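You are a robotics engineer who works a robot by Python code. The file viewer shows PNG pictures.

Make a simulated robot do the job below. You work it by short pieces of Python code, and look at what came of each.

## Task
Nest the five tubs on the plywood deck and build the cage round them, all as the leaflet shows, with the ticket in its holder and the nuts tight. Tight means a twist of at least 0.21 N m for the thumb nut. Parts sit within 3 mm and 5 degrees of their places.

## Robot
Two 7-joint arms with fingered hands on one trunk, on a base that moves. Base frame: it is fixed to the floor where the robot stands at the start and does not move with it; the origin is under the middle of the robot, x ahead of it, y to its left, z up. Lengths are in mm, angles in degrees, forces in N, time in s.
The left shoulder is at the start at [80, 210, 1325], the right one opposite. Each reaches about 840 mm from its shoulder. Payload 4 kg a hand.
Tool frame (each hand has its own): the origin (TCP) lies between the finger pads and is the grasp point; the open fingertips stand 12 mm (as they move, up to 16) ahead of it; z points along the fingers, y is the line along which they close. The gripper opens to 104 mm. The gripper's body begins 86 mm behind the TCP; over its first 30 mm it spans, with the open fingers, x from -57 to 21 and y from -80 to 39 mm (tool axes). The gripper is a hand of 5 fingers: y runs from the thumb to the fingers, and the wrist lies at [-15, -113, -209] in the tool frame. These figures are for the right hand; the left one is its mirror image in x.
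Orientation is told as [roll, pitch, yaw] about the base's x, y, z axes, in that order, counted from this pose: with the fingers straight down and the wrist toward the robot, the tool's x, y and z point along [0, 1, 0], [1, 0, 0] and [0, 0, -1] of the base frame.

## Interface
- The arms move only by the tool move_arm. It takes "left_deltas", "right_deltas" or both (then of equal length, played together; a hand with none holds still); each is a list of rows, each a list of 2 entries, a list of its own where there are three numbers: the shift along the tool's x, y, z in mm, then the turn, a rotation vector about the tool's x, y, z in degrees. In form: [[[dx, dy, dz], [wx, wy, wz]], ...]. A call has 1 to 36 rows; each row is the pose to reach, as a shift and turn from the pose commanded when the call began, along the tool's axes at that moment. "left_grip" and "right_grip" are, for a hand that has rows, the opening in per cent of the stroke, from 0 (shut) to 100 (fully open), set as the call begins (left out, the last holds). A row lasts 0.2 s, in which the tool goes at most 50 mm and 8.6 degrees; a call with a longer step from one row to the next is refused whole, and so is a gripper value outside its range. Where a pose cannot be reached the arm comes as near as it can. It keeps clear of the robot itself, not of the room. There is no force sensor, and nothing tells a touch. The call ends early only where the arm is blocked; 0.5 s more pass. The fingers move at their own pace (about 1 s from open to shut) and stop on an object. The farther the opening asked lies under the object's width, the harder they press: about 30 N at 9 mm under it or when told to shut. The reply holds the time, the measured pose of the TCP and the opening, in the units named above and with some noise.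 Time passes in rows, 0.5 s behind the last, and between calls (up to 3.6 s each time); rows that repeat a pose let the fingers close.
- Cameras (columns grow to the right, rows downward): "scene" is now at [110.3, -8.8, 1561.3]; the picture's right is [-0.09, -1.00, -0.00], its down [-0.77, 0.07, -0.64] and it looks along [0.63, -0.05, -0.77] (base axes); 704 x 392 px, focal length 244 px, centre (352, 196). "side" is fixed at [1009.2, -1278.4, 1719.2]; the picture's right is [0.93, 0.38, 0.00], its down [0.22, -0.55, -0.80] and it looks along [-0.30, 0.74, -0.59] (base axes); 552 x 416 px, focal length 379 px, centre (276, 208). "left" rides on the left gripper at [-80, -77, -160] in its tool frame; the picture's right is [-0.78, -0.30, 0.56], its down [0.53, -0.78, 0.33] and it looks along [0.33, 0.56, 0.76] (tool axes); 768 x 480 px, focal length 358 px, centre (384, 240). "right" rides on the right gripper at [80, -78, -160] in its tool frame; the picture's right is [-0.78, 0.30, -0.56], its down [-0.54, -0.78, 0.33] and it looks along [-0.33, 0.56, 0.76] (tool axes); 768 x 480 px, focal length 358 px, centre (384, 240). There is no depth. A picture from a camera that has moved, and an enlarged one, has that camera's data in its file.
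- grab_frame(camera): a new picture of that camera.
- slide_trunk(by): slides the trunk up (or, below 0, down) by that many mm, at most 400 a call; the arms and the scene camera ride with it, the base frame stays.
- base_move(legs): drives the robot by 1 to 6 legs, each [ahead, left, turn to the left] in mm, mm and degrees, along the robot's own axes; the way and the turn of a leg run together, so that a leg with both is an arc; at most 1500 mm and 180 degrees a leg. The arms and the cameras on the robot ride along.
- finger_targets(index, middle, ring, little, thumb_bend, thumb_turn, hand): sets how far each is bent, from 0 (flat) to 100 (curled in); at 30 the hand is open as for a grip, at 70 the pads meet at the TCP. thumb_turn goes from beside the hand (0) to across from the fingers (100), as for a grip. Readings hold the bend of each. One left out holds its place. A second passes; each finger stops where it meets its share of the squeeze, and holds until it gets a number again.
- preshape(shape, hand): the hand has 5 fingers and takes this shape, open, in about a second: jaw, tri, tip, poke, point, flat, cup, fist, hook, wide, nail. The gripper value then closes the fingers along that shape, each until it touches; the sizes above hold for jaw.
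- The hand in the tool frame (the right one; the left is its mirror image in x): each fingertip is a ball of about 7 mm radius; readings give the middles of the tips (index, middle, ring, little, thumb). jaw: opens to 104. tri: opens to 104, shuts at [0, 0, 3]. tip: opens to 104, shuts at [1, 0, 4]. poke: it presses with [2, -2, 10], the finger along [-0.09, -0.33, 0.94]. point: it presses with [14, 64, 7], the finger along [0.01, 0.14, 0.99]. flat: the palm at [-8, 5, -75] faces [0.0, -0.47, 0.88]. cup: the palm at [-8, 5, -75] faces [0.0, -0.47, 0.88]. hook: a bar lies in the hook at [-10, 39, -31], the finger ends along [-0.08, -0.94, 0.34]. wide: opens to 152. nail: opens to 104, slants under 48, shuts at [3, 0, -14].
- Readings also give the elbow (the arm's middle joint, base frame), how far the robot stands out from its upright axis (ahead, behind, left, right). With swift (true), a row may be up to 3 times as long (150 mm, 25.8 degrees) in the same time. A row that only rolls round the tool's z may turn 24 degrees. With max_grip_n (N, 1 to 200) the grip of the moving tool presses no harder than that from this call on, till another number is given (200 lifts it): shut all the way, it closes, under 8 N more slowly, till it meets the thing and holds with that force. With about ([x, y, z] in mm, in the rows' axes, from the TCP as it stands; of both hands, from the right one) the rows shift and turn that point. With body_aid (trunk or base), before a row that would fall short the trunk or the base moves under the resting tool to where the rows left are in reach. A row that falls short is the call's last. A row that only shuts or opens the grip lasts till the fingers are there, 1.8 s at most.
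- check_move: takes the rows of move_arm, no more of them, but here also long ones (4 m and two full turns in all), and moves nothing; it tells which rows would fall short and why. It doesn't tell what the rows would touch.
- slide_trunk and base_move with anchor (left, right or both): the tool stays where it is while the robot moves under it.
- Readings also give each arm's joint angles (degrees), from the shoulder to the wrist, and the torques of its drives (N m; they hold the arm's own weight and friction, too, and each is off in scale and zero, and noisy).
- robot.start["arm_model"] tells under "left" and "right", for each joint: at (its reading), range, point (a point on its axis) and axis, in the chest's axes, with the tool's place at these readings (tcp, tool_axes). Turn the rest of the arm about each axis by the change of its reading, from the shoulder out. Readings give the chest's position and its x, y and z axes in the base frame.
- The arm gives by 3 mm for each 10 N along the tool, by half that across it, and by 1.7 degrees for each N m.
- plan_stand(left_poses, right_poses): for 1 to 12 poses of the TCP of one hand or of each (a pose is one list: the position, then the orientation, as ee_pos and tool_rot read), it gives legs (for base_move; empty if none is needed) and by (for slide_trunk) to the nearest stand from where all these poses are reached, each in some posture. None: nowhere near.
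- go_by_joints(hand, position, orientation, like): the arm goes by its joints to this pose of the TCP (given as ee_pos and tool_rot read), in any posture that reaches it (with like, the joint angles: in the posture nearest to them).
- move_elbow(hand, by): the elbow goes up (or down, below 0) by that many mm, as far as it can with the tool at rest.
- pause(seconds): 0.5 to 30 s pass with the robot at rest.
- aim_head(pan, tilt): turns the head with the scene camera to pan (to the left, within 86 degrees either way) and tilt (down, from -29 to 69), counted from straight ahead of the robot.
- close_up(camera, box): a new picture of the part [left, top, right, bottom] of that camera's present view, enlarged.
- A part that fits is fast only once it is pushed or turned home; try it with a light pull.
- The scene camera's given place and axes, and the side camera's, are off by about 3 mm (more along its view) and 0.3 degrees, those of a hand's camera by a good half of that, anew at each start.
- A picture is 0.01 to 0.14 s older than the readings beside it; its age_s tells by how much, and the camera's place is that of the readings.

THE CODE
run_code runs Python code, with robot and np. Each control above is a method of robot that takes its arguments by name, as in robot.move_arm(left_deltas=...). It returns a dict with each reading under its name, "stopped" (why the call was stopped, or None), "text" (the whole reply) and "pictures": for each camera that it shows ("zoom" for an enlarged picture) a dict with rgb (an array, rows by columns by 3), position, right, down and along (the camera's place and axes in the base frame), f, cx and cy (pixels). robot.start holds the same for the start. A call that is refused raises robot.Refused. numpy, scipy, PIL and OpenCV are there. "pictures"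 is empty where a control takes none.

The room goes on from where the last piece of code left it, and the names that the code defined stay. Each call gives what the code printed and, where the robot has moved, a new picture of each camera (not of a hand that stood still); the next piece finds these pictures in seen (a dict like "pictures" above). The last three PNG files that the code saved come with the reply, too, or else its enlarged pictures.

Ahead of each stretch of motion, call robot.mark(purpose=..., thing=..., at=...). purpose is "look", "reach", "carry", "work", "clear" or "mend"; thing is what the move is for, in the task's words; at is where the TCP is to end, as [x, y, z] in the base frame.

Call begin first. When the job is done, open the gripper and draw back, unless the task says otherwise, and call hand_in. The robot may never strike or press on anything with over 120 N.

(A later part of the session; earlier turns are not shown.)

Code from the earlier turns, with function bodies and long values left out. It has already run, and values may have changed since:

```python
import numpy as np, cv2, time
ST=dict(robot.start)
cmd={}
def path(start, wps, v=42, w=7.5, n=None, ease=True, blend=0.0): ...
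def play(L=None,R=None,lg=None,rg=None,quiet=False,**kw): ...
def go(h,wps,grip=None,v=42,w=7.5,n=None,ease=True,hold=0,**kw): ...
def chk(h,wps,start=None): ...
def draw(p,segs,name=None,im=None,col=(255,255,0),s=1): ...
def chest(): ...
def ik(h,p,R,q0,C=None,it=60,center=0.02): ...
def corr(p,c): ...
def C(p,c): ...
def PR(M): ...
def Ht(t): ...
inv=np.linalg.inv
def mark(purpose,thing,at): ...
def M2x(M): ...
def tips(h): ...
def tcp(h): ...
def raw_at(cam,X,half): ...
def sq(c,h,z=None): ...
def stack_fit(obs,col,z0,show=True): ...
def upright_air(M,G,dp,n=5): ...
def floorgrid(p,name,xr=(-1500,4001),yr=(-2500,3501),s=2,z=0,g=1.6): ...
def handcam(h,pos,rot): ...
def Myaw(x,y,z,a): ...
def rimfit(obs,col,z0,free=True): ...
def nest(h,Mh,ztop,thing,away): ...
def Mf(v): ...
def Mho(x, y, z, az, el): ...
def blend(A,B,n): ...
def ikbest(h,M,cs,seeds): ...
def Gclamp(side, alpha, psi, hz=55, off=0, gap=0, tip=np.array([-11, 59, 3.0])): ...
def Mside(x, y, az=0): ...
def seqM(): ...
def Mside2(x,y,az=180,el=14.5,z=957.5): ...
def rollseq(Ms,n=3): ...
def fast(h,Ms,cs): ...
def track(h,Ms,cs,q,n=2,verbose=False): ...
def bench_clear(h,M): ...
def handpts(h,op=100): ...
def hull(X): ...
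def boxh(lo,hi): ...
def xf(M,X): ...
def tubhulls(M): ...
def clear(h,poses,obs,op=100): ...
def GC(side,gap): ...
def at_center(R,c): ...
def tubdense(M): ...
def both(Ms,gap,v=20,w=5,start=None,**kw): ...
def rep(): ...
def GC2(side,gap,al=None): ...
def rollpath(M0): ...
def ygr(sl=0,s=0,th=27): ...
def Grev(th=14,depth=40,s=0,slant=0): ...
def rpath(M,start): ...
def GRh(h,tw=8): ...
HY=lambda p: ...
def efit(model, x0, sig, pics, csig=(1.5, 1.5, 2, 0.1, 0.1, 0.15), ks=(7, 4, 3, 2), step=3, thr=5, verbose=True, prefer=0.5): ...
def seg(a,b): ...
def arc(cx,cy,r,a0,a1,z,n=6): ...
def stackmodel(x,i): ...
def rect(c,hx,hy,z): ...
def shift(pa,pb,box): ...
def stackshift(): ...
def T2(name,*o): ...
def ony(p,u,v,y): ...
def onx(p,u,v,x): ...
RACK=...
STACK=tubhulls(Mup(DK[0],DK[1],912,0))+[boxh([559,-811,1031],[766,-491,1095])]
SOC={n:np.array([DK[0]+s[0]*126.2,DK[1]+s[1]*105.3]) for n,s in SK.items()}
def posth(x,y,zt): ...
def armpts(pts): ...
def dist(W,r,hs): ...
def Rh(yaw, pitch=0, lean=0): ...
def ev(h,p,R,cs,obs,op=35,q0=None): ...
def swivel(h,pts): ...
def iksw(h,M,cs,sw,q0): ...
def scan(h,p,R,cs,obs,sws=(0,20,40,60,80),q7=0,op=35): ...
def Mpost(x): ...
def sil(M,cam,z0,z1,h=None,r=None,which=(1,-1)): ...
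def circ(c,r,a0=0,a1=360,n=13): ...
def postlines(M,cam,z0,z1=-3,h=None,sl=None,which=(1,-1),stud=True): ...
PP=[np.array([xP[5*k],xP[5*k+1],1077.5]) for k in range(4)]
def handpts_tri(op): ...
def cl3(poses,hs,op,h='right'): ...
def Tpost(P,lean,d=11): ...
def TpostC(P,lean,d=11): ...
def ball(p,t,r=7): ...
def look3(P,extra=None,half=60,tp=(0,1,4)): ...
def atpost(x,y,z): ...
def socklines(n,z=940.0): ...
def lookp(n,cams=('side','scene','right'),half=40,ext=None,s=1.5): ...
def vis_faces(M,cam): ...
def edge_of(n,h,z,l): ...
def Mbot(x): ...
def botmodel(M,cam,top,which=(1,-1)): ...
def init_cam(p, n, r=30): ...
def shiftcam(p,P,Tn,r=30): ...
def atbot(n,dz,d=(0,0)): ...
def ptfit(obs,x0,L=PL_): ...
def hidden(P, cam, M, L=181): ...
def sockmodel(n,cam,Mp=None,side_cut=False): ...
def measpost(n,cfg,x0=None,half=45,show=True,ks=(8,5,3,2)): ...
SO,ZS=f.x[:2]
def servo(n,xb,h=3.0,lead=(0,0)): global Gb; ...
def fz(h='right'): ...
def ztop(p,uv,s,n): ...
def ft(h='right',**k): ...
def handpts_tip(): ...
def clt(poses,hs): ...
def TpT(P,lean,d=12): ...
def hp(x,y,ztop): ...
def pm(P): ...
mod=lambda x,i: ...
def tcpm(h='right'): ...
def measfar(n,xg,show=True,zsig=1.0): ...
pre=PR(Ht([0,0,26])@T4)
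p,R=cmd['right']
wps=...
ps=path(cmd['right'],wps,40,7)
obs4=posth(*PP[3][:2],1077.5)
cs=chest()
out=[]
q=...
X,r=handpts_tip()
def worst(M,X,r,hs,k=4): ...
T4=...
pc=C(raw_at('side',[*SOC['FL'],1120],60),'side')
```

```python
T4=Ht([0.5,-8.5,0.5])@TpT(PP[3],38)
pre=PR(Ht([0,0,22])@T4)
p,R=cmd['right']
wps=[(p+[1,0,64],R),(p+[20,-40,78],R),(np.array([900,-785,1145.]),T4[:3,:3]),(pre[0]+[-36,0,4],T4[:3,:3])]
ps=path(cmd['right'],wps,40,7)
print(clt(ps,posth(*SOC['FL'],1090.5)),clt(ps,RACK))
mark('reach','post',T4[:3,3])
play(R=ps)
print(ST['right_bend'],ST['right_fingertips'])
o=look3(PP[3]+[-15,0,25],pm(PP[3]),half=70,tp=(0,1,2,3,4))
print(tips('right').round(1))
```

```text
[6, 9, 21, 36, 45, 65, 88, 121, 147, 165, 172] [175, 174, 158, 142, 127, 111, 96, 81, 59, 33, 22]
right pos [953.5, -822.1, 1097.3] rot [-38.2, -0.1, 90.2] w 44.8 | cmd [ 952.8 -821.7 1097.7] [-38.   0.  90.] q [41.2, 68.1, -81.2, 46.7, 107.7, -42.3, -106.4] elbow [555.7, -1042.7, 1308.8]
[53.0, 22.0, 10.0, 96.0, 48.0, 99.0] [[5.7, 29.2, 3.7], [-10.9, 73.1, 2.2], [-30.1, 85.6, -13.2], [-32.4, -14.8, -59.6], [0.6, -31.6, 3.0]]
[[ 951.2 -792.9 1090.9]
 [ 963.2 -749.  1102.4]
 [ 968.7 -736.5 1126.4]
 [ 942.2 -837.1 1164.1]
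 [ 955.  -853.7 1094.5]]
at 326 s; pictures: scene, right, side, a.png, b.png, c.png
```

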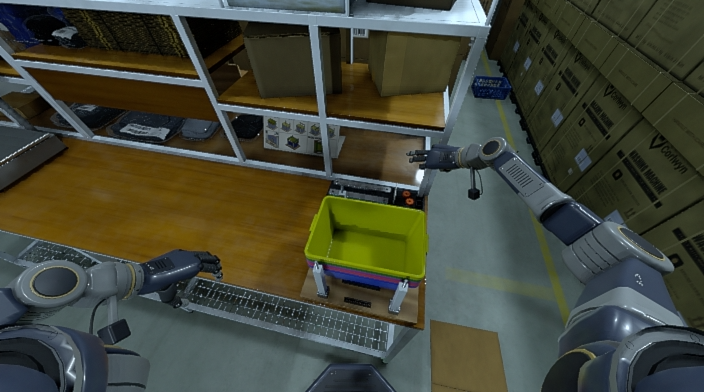

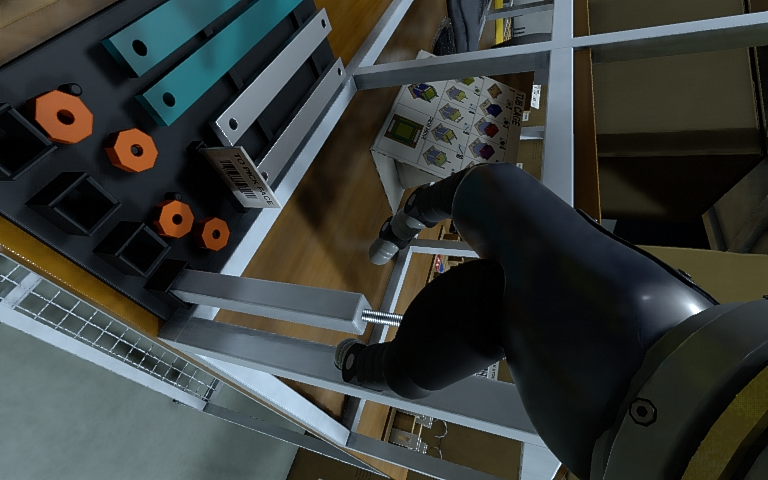

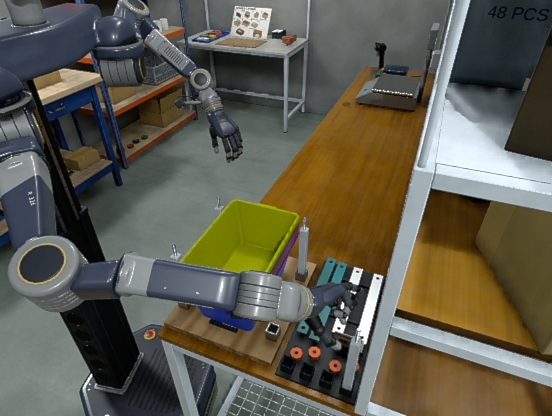

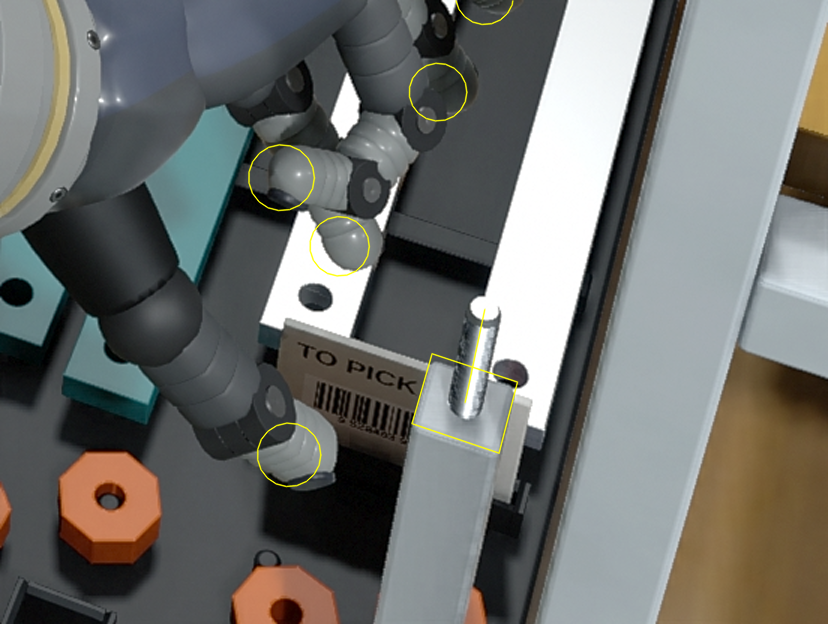

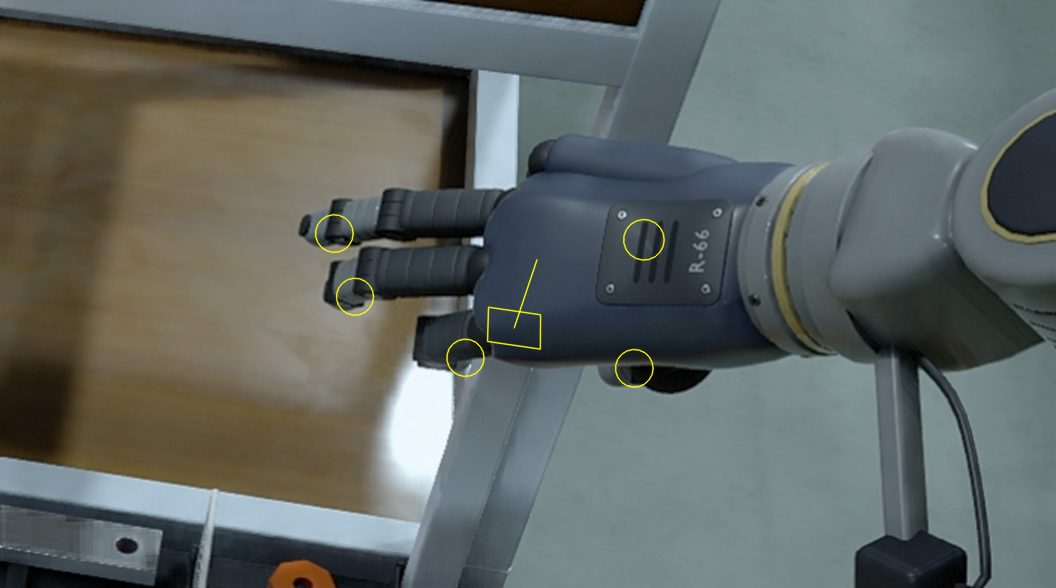

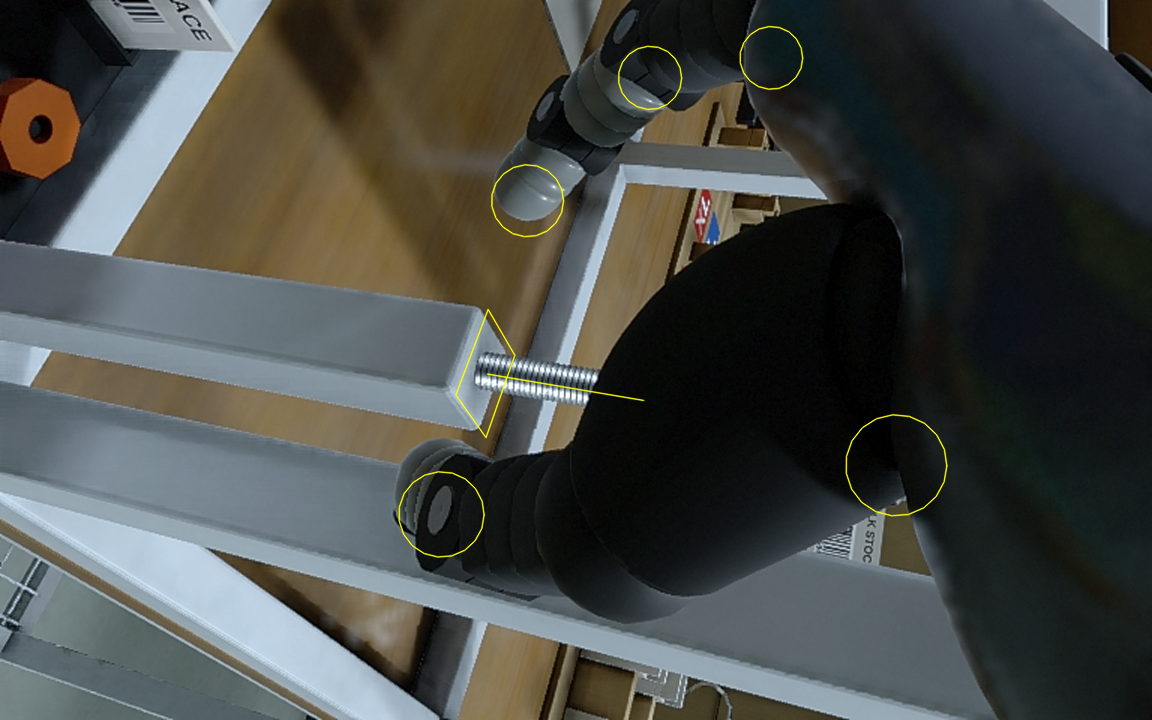

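```python
go('right',[(pre[0]+[-8,0,-3],T4[:3,:3]),(T4[:3,3]+[0,0,0.5],T4[:3,:3])],v=16,n=4)
o=look3(PP[3],pm(PP[3]),half=50)
print(tips('right').round(1))
```

```text
right pos [989.2, -822.2, 1072.2] rot [-38.1, 0.0, 90.2] w 45.1 | cmd [ 988.8 -821.7 1072.2] [-38.   0.  90.] q [29.5, 67.7, -72.6, 25.5, 112.9, -46.2, -120.7] elbow [578.5, -991.4, 1304.5]
[[ 986.9 -793.  1065.8]
 [ 998.9 -749.1 1077.2]
 [1004.4 -736.5 1101.2]
 [ 975.7 -830.9 1147.2]
 [ 990.7 -853.8 1069.5]]
at 327 s; pictures: scene, right, side, a.png, b.png, c.png
```

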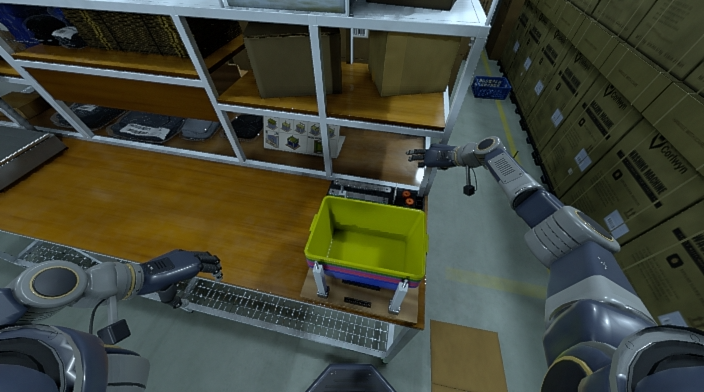

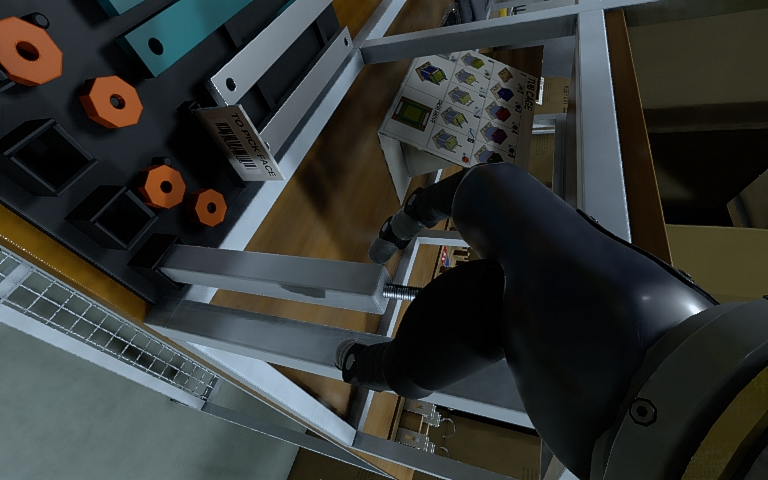

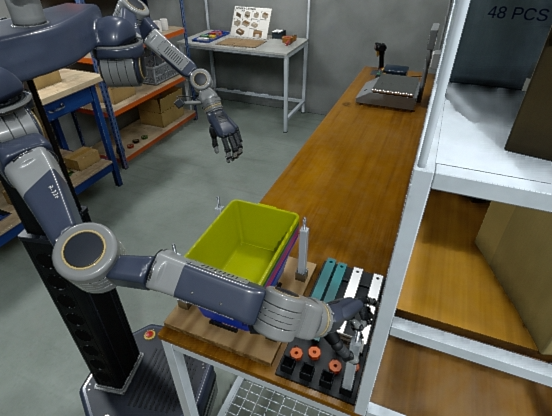

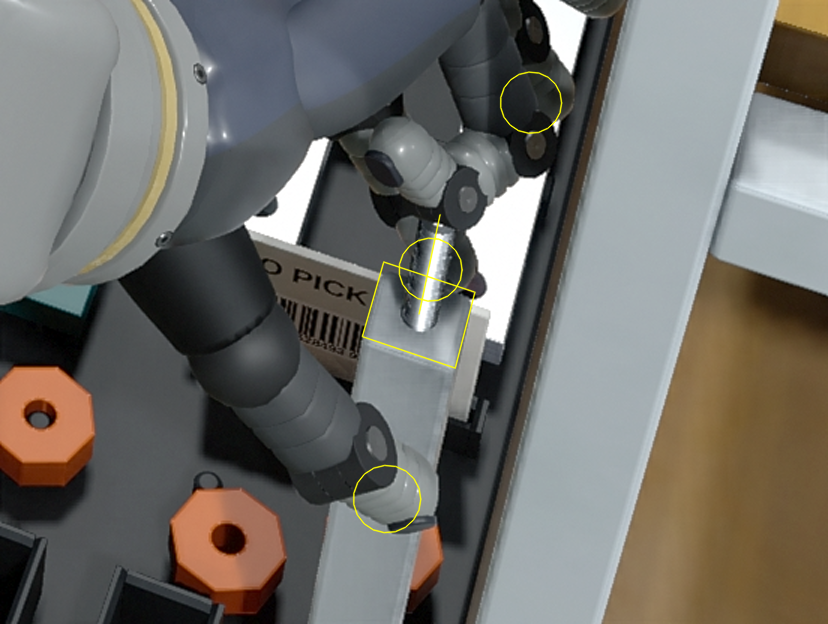

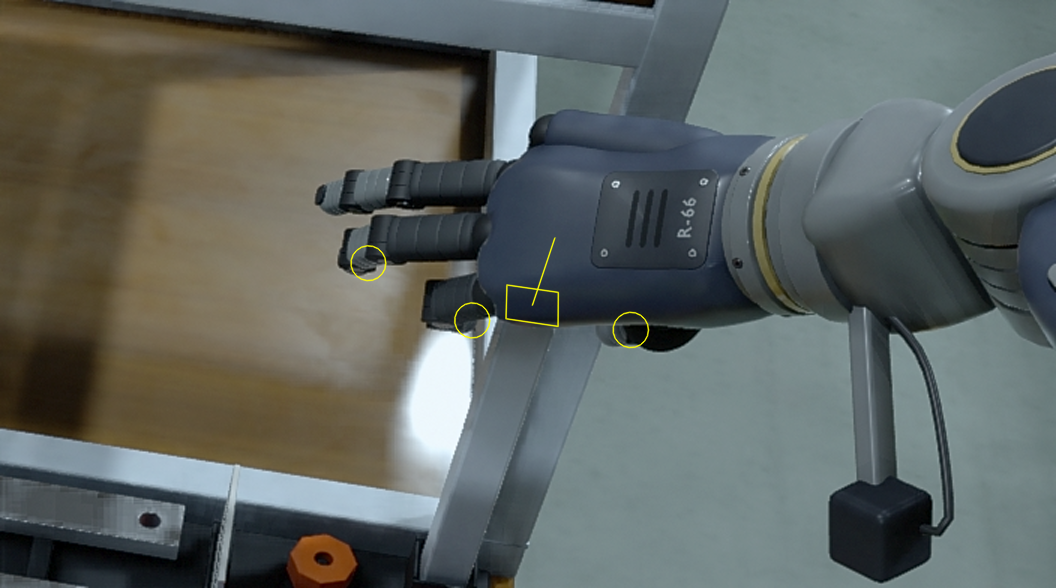

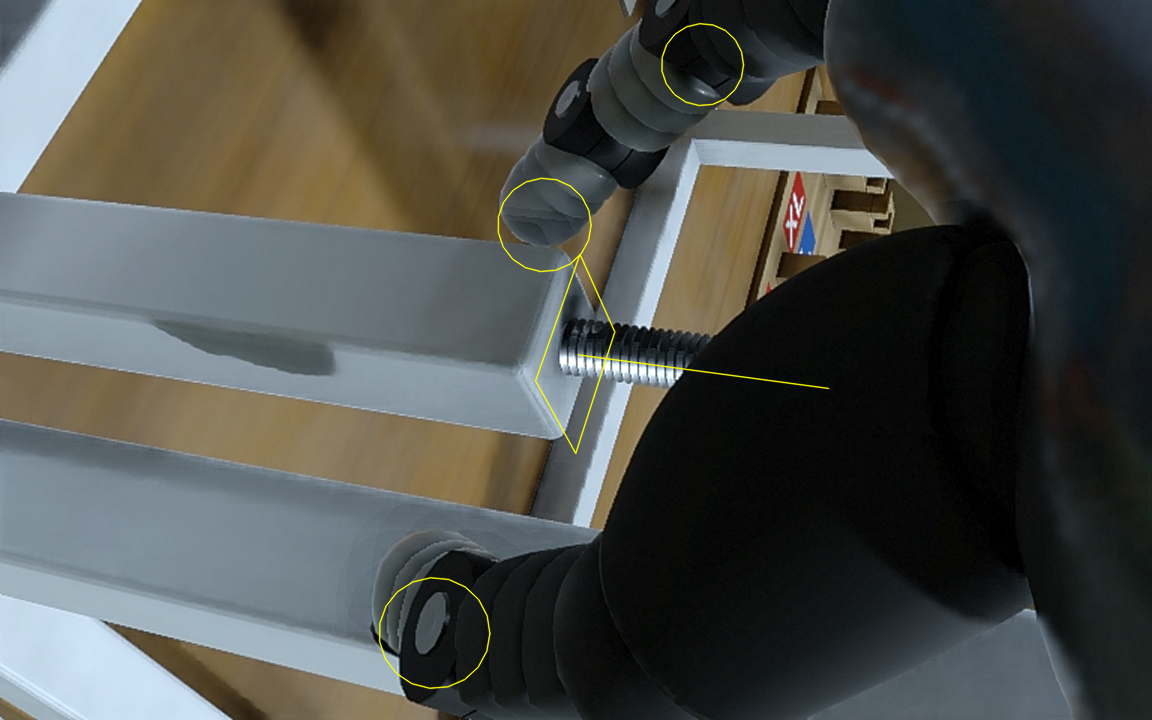

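```python
ft(index=75,thumb_bend=75,thumb_turn=97)
print(fz())
o=look3(PP[3],pm(PP[3]),half=50)
print(tips('right').round(1))
```

```text
[58.0, 22.0, 10.0, 100.0, 77.0, 100.0] [[7.8, 23.5, 3.7], [-10.9, 73.1, 2.2], [-30.1, 85.6, -13.2], [-35.6, -8.7, -67.4], [5.3, -5.4, 2.6]] 13.7
 tq [0.31, 12.53, 3.69, 2.85, 0.68, 0.03, -0.02] defl [1.1, 0.1, 0.9]
[[ 986.  -798.1 1065.5]
 [ 999.7 -748.5 1078.5]
 [1005.2 -736.1 1102.5]
 [ 976.2 -830.7 1148. ]
 [ 987.4 -827.  1067.8]]
at 328 s; pictures: scene, right, side, a.png, b.png, c.png
```

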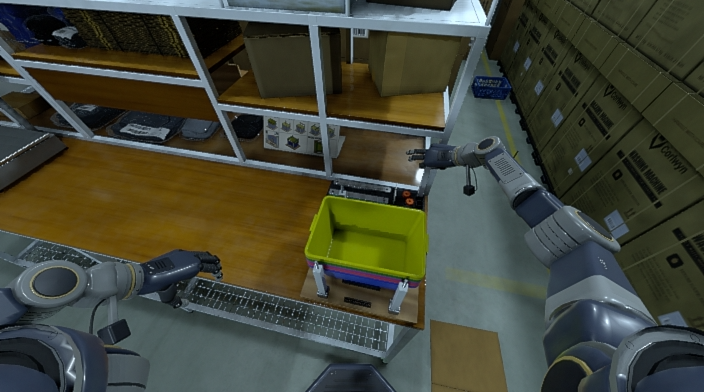

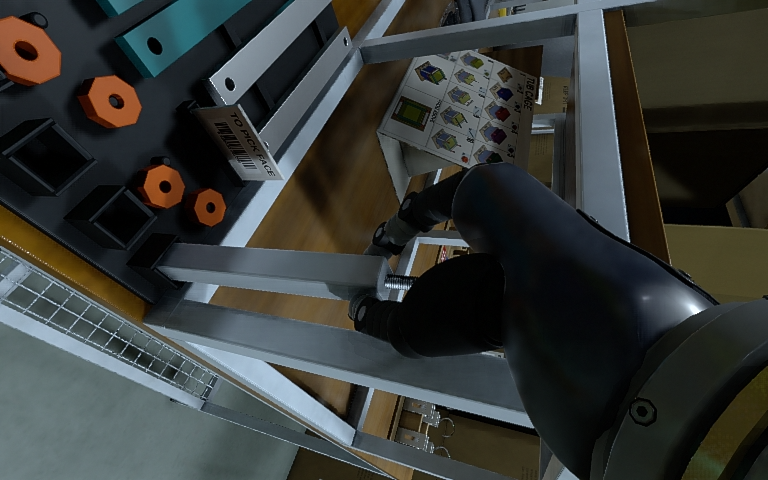

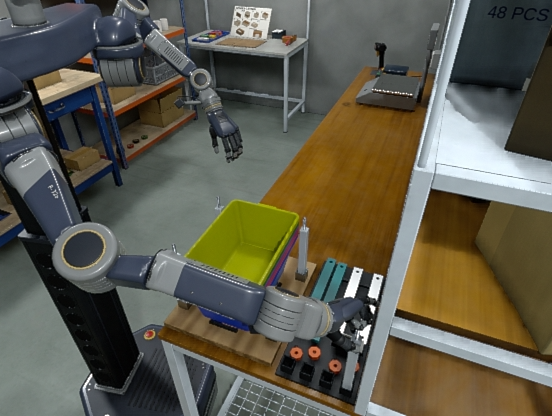

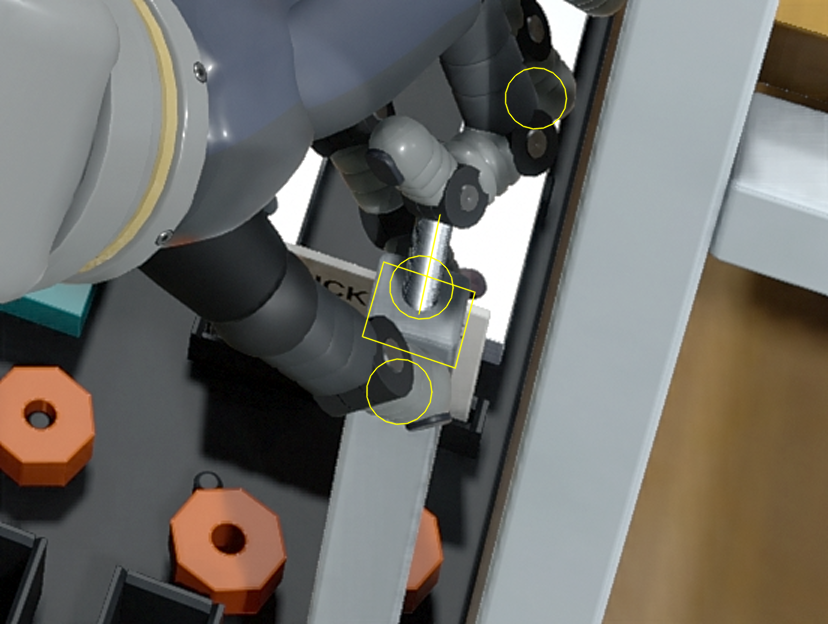

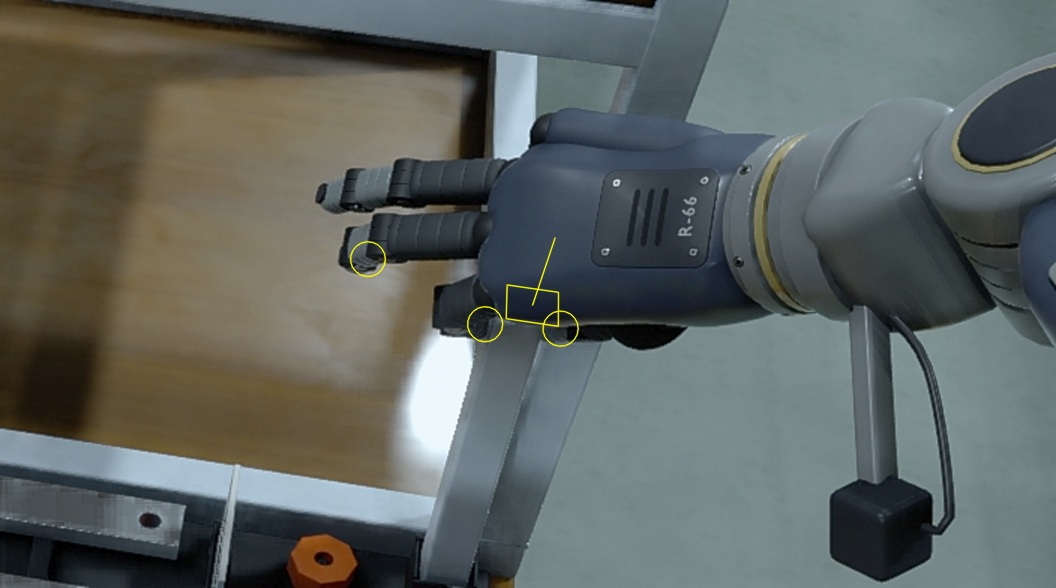

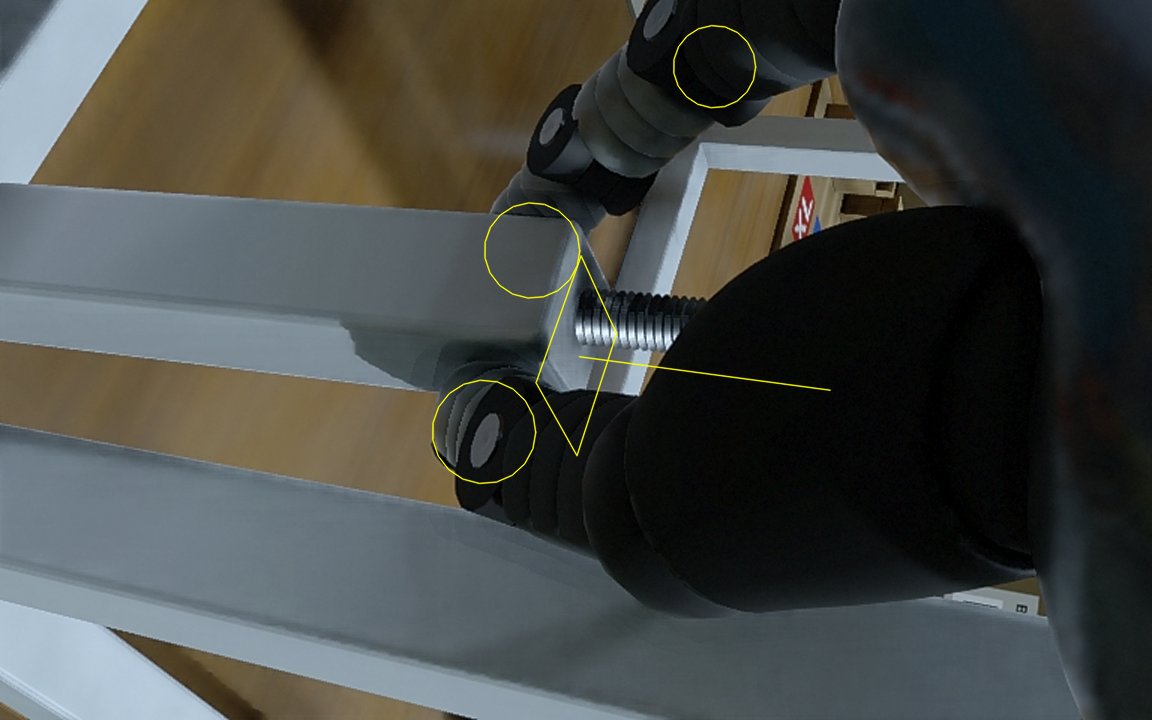

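```python
mark('carry','post',[SOC['FR'][0]+3,SOC['FR'][1]-8,1086])
p,R=cmd['right']
play(R=[(p+[-0.5,0,8],R),(p+[-2,0,22],R),(p+[-4,0,36],R),(p+[-14,0,50],R),(p+[-40,2,62],R),(p+[-70,4,66],R),(p+[-85,5,66],R)])
print(ST['right_bend'],ST['right_fingertips'])
Pf=np.array([902.,-808,962.5])
pics=[C(raw_at(c,Pf+[0,0,90],h),c) for c,h in(('side',110),('scene',110),('right',110))]
for pc,n in zip(pics,'abc'): draw(pc,[],n+'.png',s=1.5)
```

```text
right pos [903.8, -815.9, 1138.7] rot [-38.2, -0.2, 90.1] w 13.7 | cmd [ 903.8 -816.7 1138.2] [-38.   0.  90.] q [51.9, 72.1, -88.1, 67.7, 100.7, -39.4, -89.5] elbow [530.0, -1089.9, 1330.5]
[58.0, 22.0, 10.0, 100.0, 77.0, 99.0] [[8.6, 22.3, 3.9], [-10.9, 73.1, 2.2], [-30.1, 85.6, -13.2], [-35.6, -8.7, -67.4], [6.4, -5.8, 3.0]]
at 331 s; pictures: scene, right, side, a.png, b.png, c.png
```

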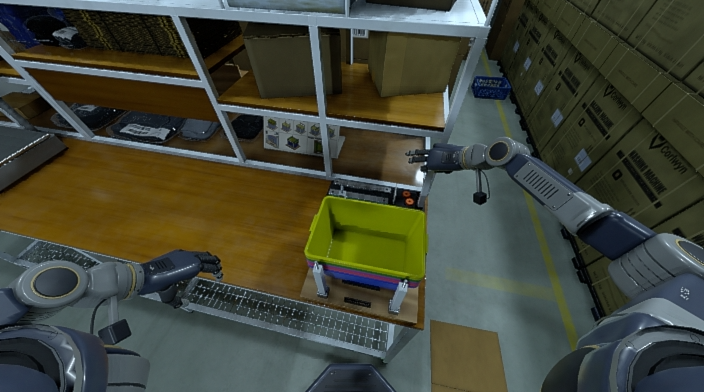

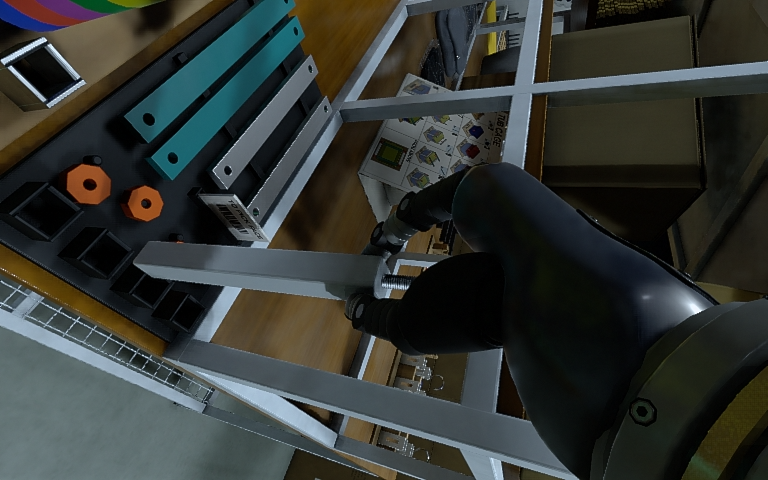

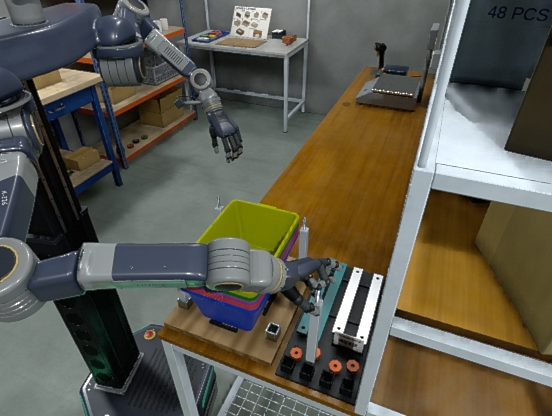

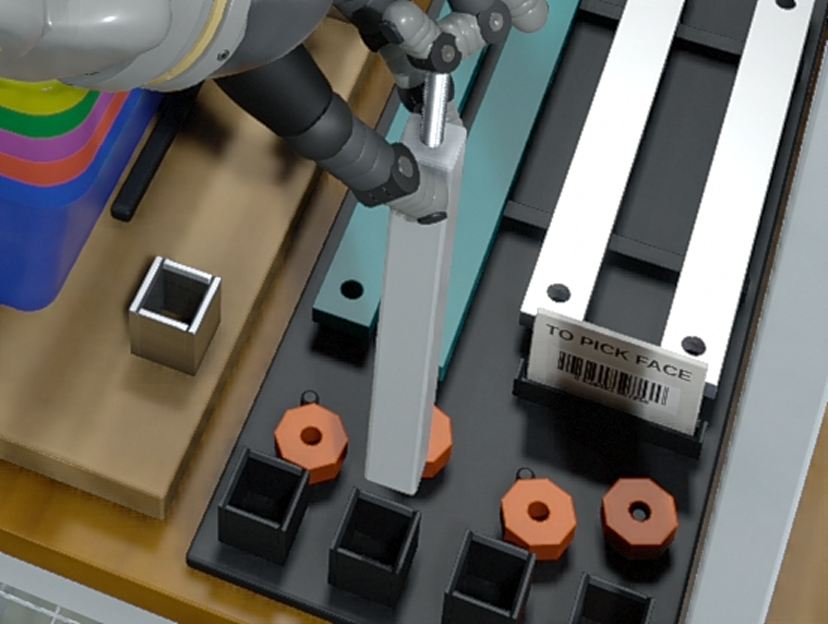

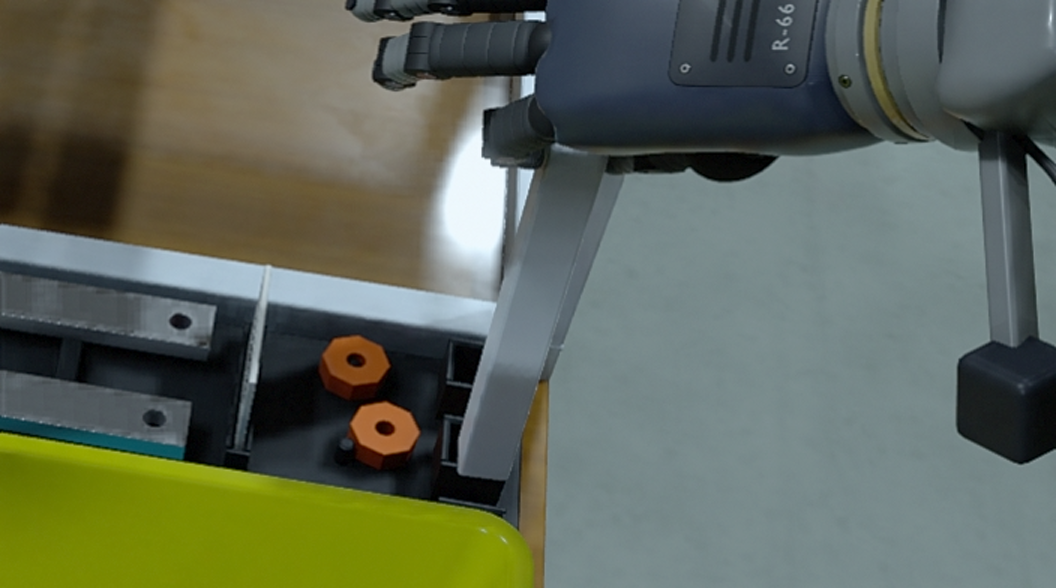

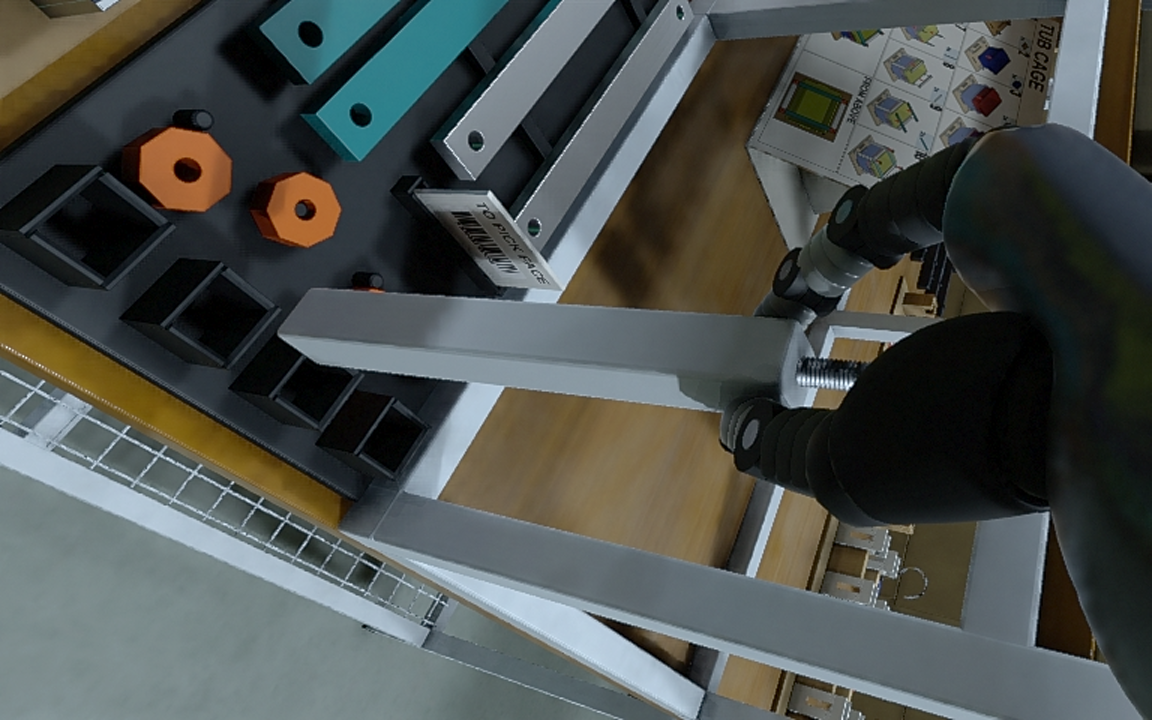

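```python
obs=[(pics[0],1.5,[((-1,-1,0),(366,480)),((1,-1,0),(415,494)),((1,1,1),(467,128)),((1,-1,1),(453,168))]),
(pics[1],1.5,[((-1,1,0),(459,472)),((-1,-1,0),(507,478))]),
(pics[2],1.5,[((-1,-1,0),(278,333)),((-1,1,0),(310,289)),((1,-1,0),(318,362)),((-1,1,1),(793,320))])]
v=ptfit(obs,np.r_[Pf,0,0,0]);print(v.round(1))
pp0=[corr(p,np.r_[v[6+3*k:9+3*k],0,0,0]) for k,p in enumerate(pics)]
mod=lambda x,i: botmodel(Mbot(x),pp0[i],150)
x,pp,sd=efit(mod,v[:6],[1,1,.6,.5,.5,2],pp0,csig=[(.3,.3,.3,.01,.01,.01),(1,1,1,.05,.05,.05),(1,1,1,.05,.05,.05)],ks=(4,3,2))
print(x.round(2),sd.round(2))
for i,n in enumerate('abc'): draw(pp[i],mod(x,i),n+'.png',s=1.5)
x4=x.copy()
```

```text
[-0.3 -0.7  0.1  1.   0.2 -1.1 -0.   0.9 -0.4  0.4  0.1  0.1 -1.8  0.5  0.9 -1.4  1.6  1.1 -0.2  0.1 -0.1  0.2 -0.3 -0.7  1.5  0.1  1.3  0.8  0.5]
[ 900.2 -808.8  958.5   -1.6    0.     2.4   -0.2    0.3   -0.5   -1.     2.3    0.1    1.9    1.3    0.7]
n [83, 72, 85] of [105, 104, 105] med px 0.17 cam [[-0.05, -0.04, 0.02, 0.0, -0.0, 0.0], [0.22, -0.62, 0.01, 0.02, 0.01, -0.01], [-0.11, 0.06, 0.56, 0.0, 0.0, 0.0]]
[ 899.9 -809.1  958.4   -1.8   -0.     1.6] [0.3 0.5 0.5 0.1 0.1 0.5]
at 331 s; pictures: a.png, b.png, c.png
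```

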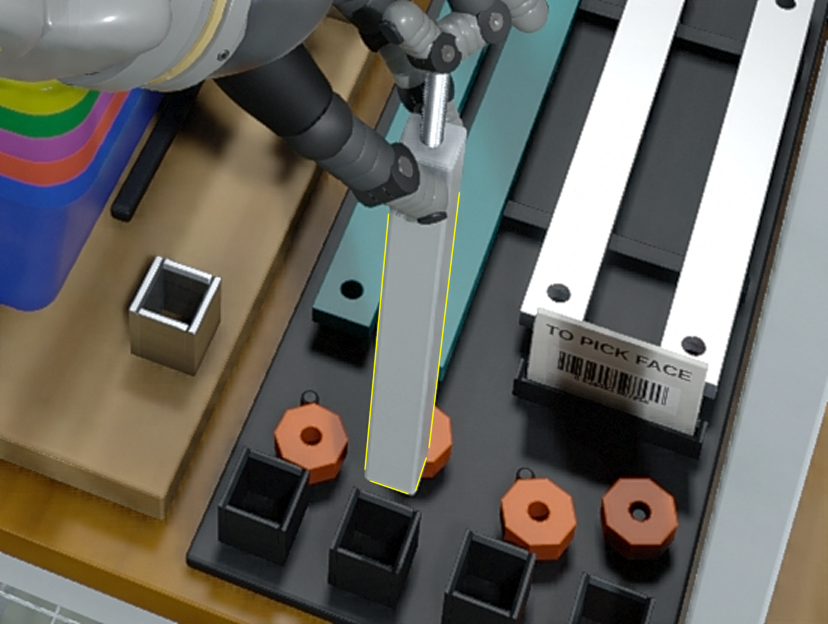

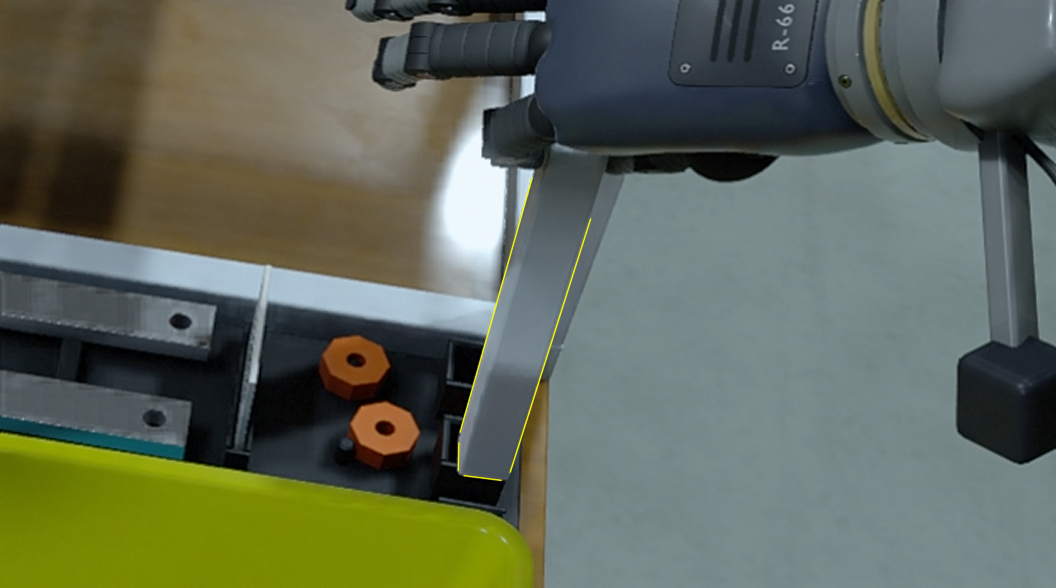

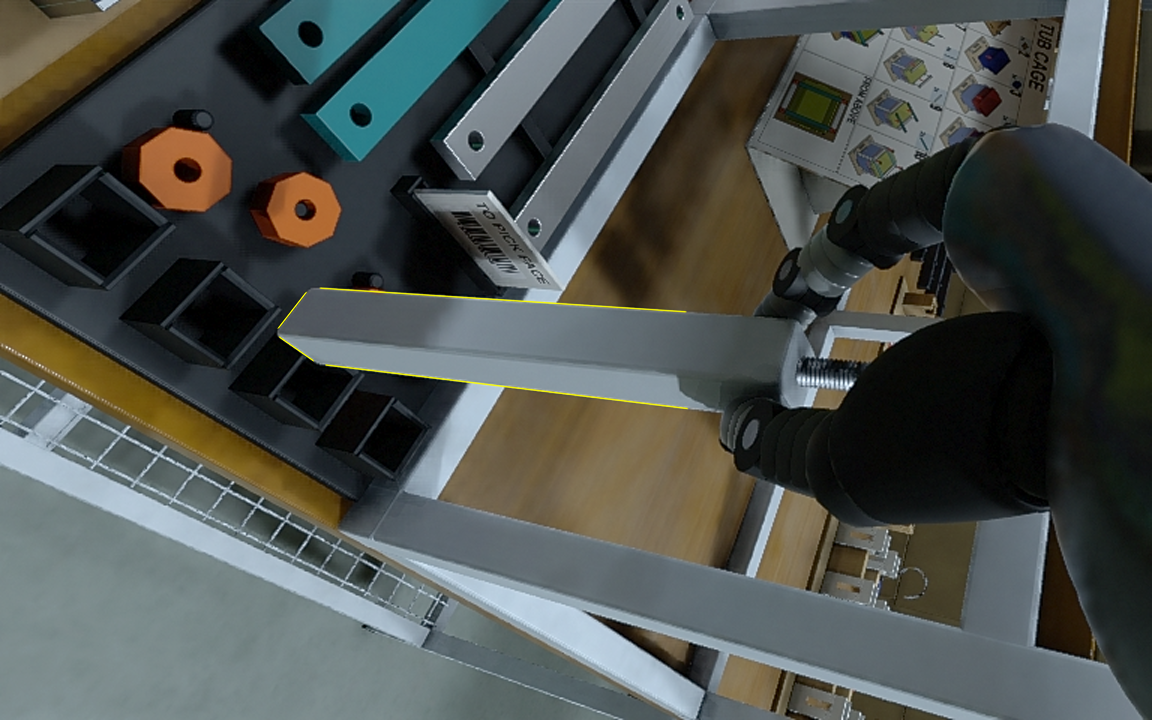

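```python
x4[2]+=0.8
Gb=inv(Mbot(x4))@tcp('right')
tg=atbot('FR',4.5,(-0.3,-1.0))
wps=[(tg[0]+[40,-16,16],tg[1]),(tg[0]+[6,-2,10],tg[1]),tg]
ps=path(cmd['right'],wps,30,7)
print(len(ps),clt(ps,STACK),[clt([atbot('FR',d)],STACK) for d in(-15,-22,-30)])
play(R=ps)
print(fz())
xb=measfar('FR',np.r_[SOC['FR'],ZS+5,0,0,0])
```

```text
6 [77, 64, 54, 42, 21, 15] [[11], [6], [3]]
right pos [792.6, -770.7, 1122.6] rot [-37.8, -1.9, 88.4] w 13.7 | cmd [ 792.2 -770.7 1122.4] [-37.9  -1.8  88.4] q [62.0, 74.0, -103.4, 96.2, 72.8, -26.5, -51.3] elbow [493.7, -1125.7, 1346.0]
 tq [1.11, 8.52, 8.8, 3.04, 0.27, 1.04, -0.05] defl [0.4, 0.0, 0.2]
n [102, 11, 11] of [125, 16, 12] med px 0.13 cam [[0.43, 0.07, -0.0, -0.0, 0.01, -0.0], [0.12, 0.51, 0.36, -0.01, 0.0, -0.0], [-0.26, -0.07, 0.06, 0.0, -0.01, -0.0]]
bottom rel [ 0.3 -2.   4.8] rot [-0.1  0.1 -0.1] sd [0.3 0.6 0.9 0.3 0.2 0.7]
at 332 s; pictures: scene, right, side, a.png, b.png, c.png
```

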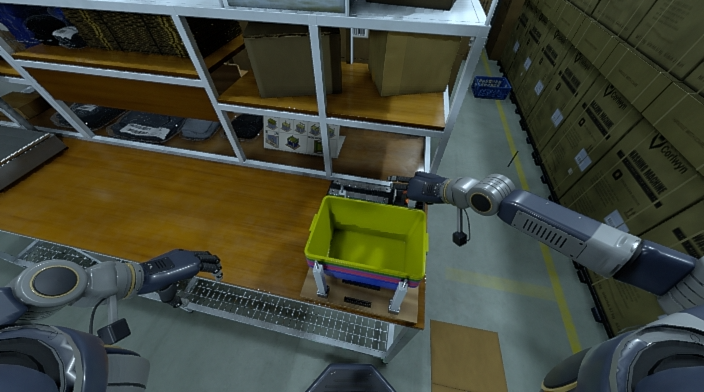

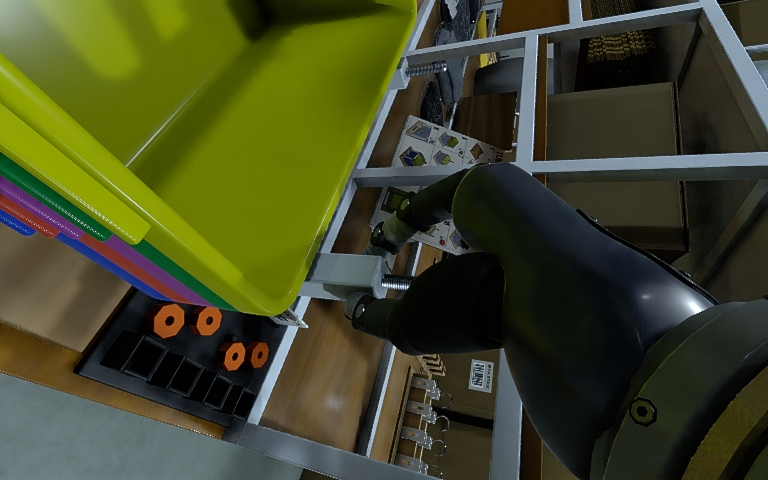

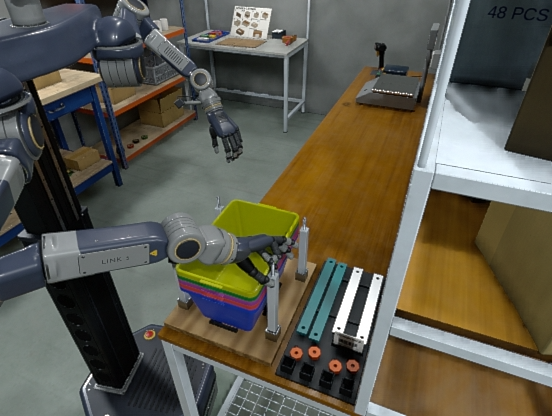

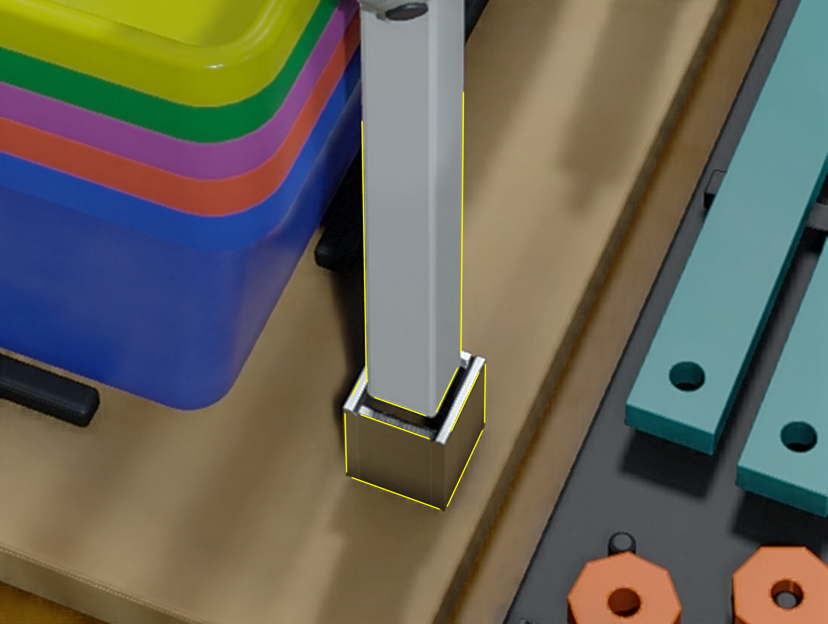

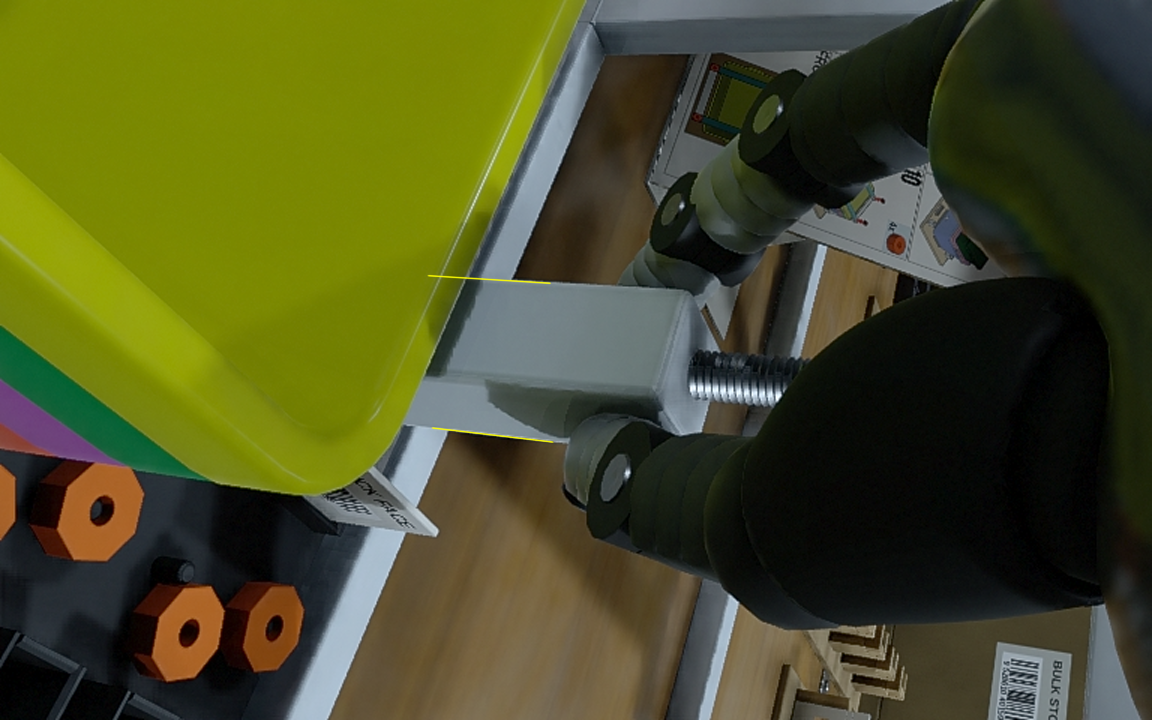

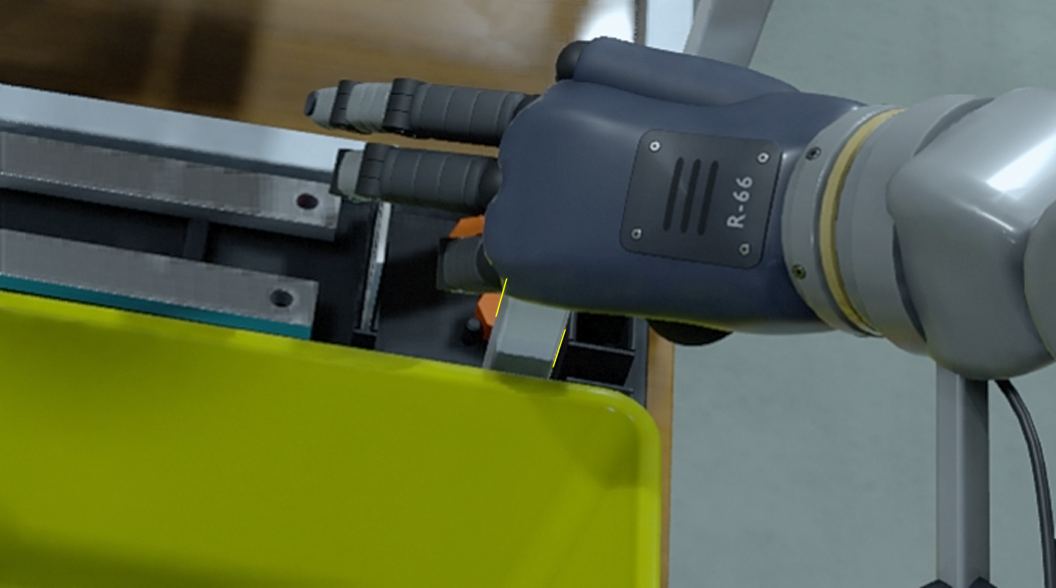

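```python
p,R=cmd['right']
play(R=[(p+[-0.4,1.5,-2.6],R)],quiet=True);print(fz())
xb=measfar('FR',np.r_[SOC['FR'],ZS+2.2,xb[3:]],show=False)
pc=C(raw_at('side',[*SOC['FR'],ZS+30],45),'side');draw(pc,botmodel(Mbot(xb),pc,110),'a.png',s=1.5)
```

```text
tq [0.47, 8.63, 8.99, 2.68, 0.21, 1.11, -0.02] defl [-0.3, -1.0, -0.7]
n [97, 10, 10] of [123, 16, 12] med px 0.12 cam [[0.46, 0.06, 0.02, -0.0, 0.01, -0.0], [-0.03, 0.74, 0.0, -0.02, -0.0, -0.01], [-0.52, -0.17, 0.14, 0.01, -0.02, -0.0]]
bottom rel [-1.9 -0.6  2.2] rot [-0.1  0.4 -0.1] sd [0.3 0.6 0.9 0.3 0.2 0.7]
at 333 s; pictures: scene, right, side, a.png
```

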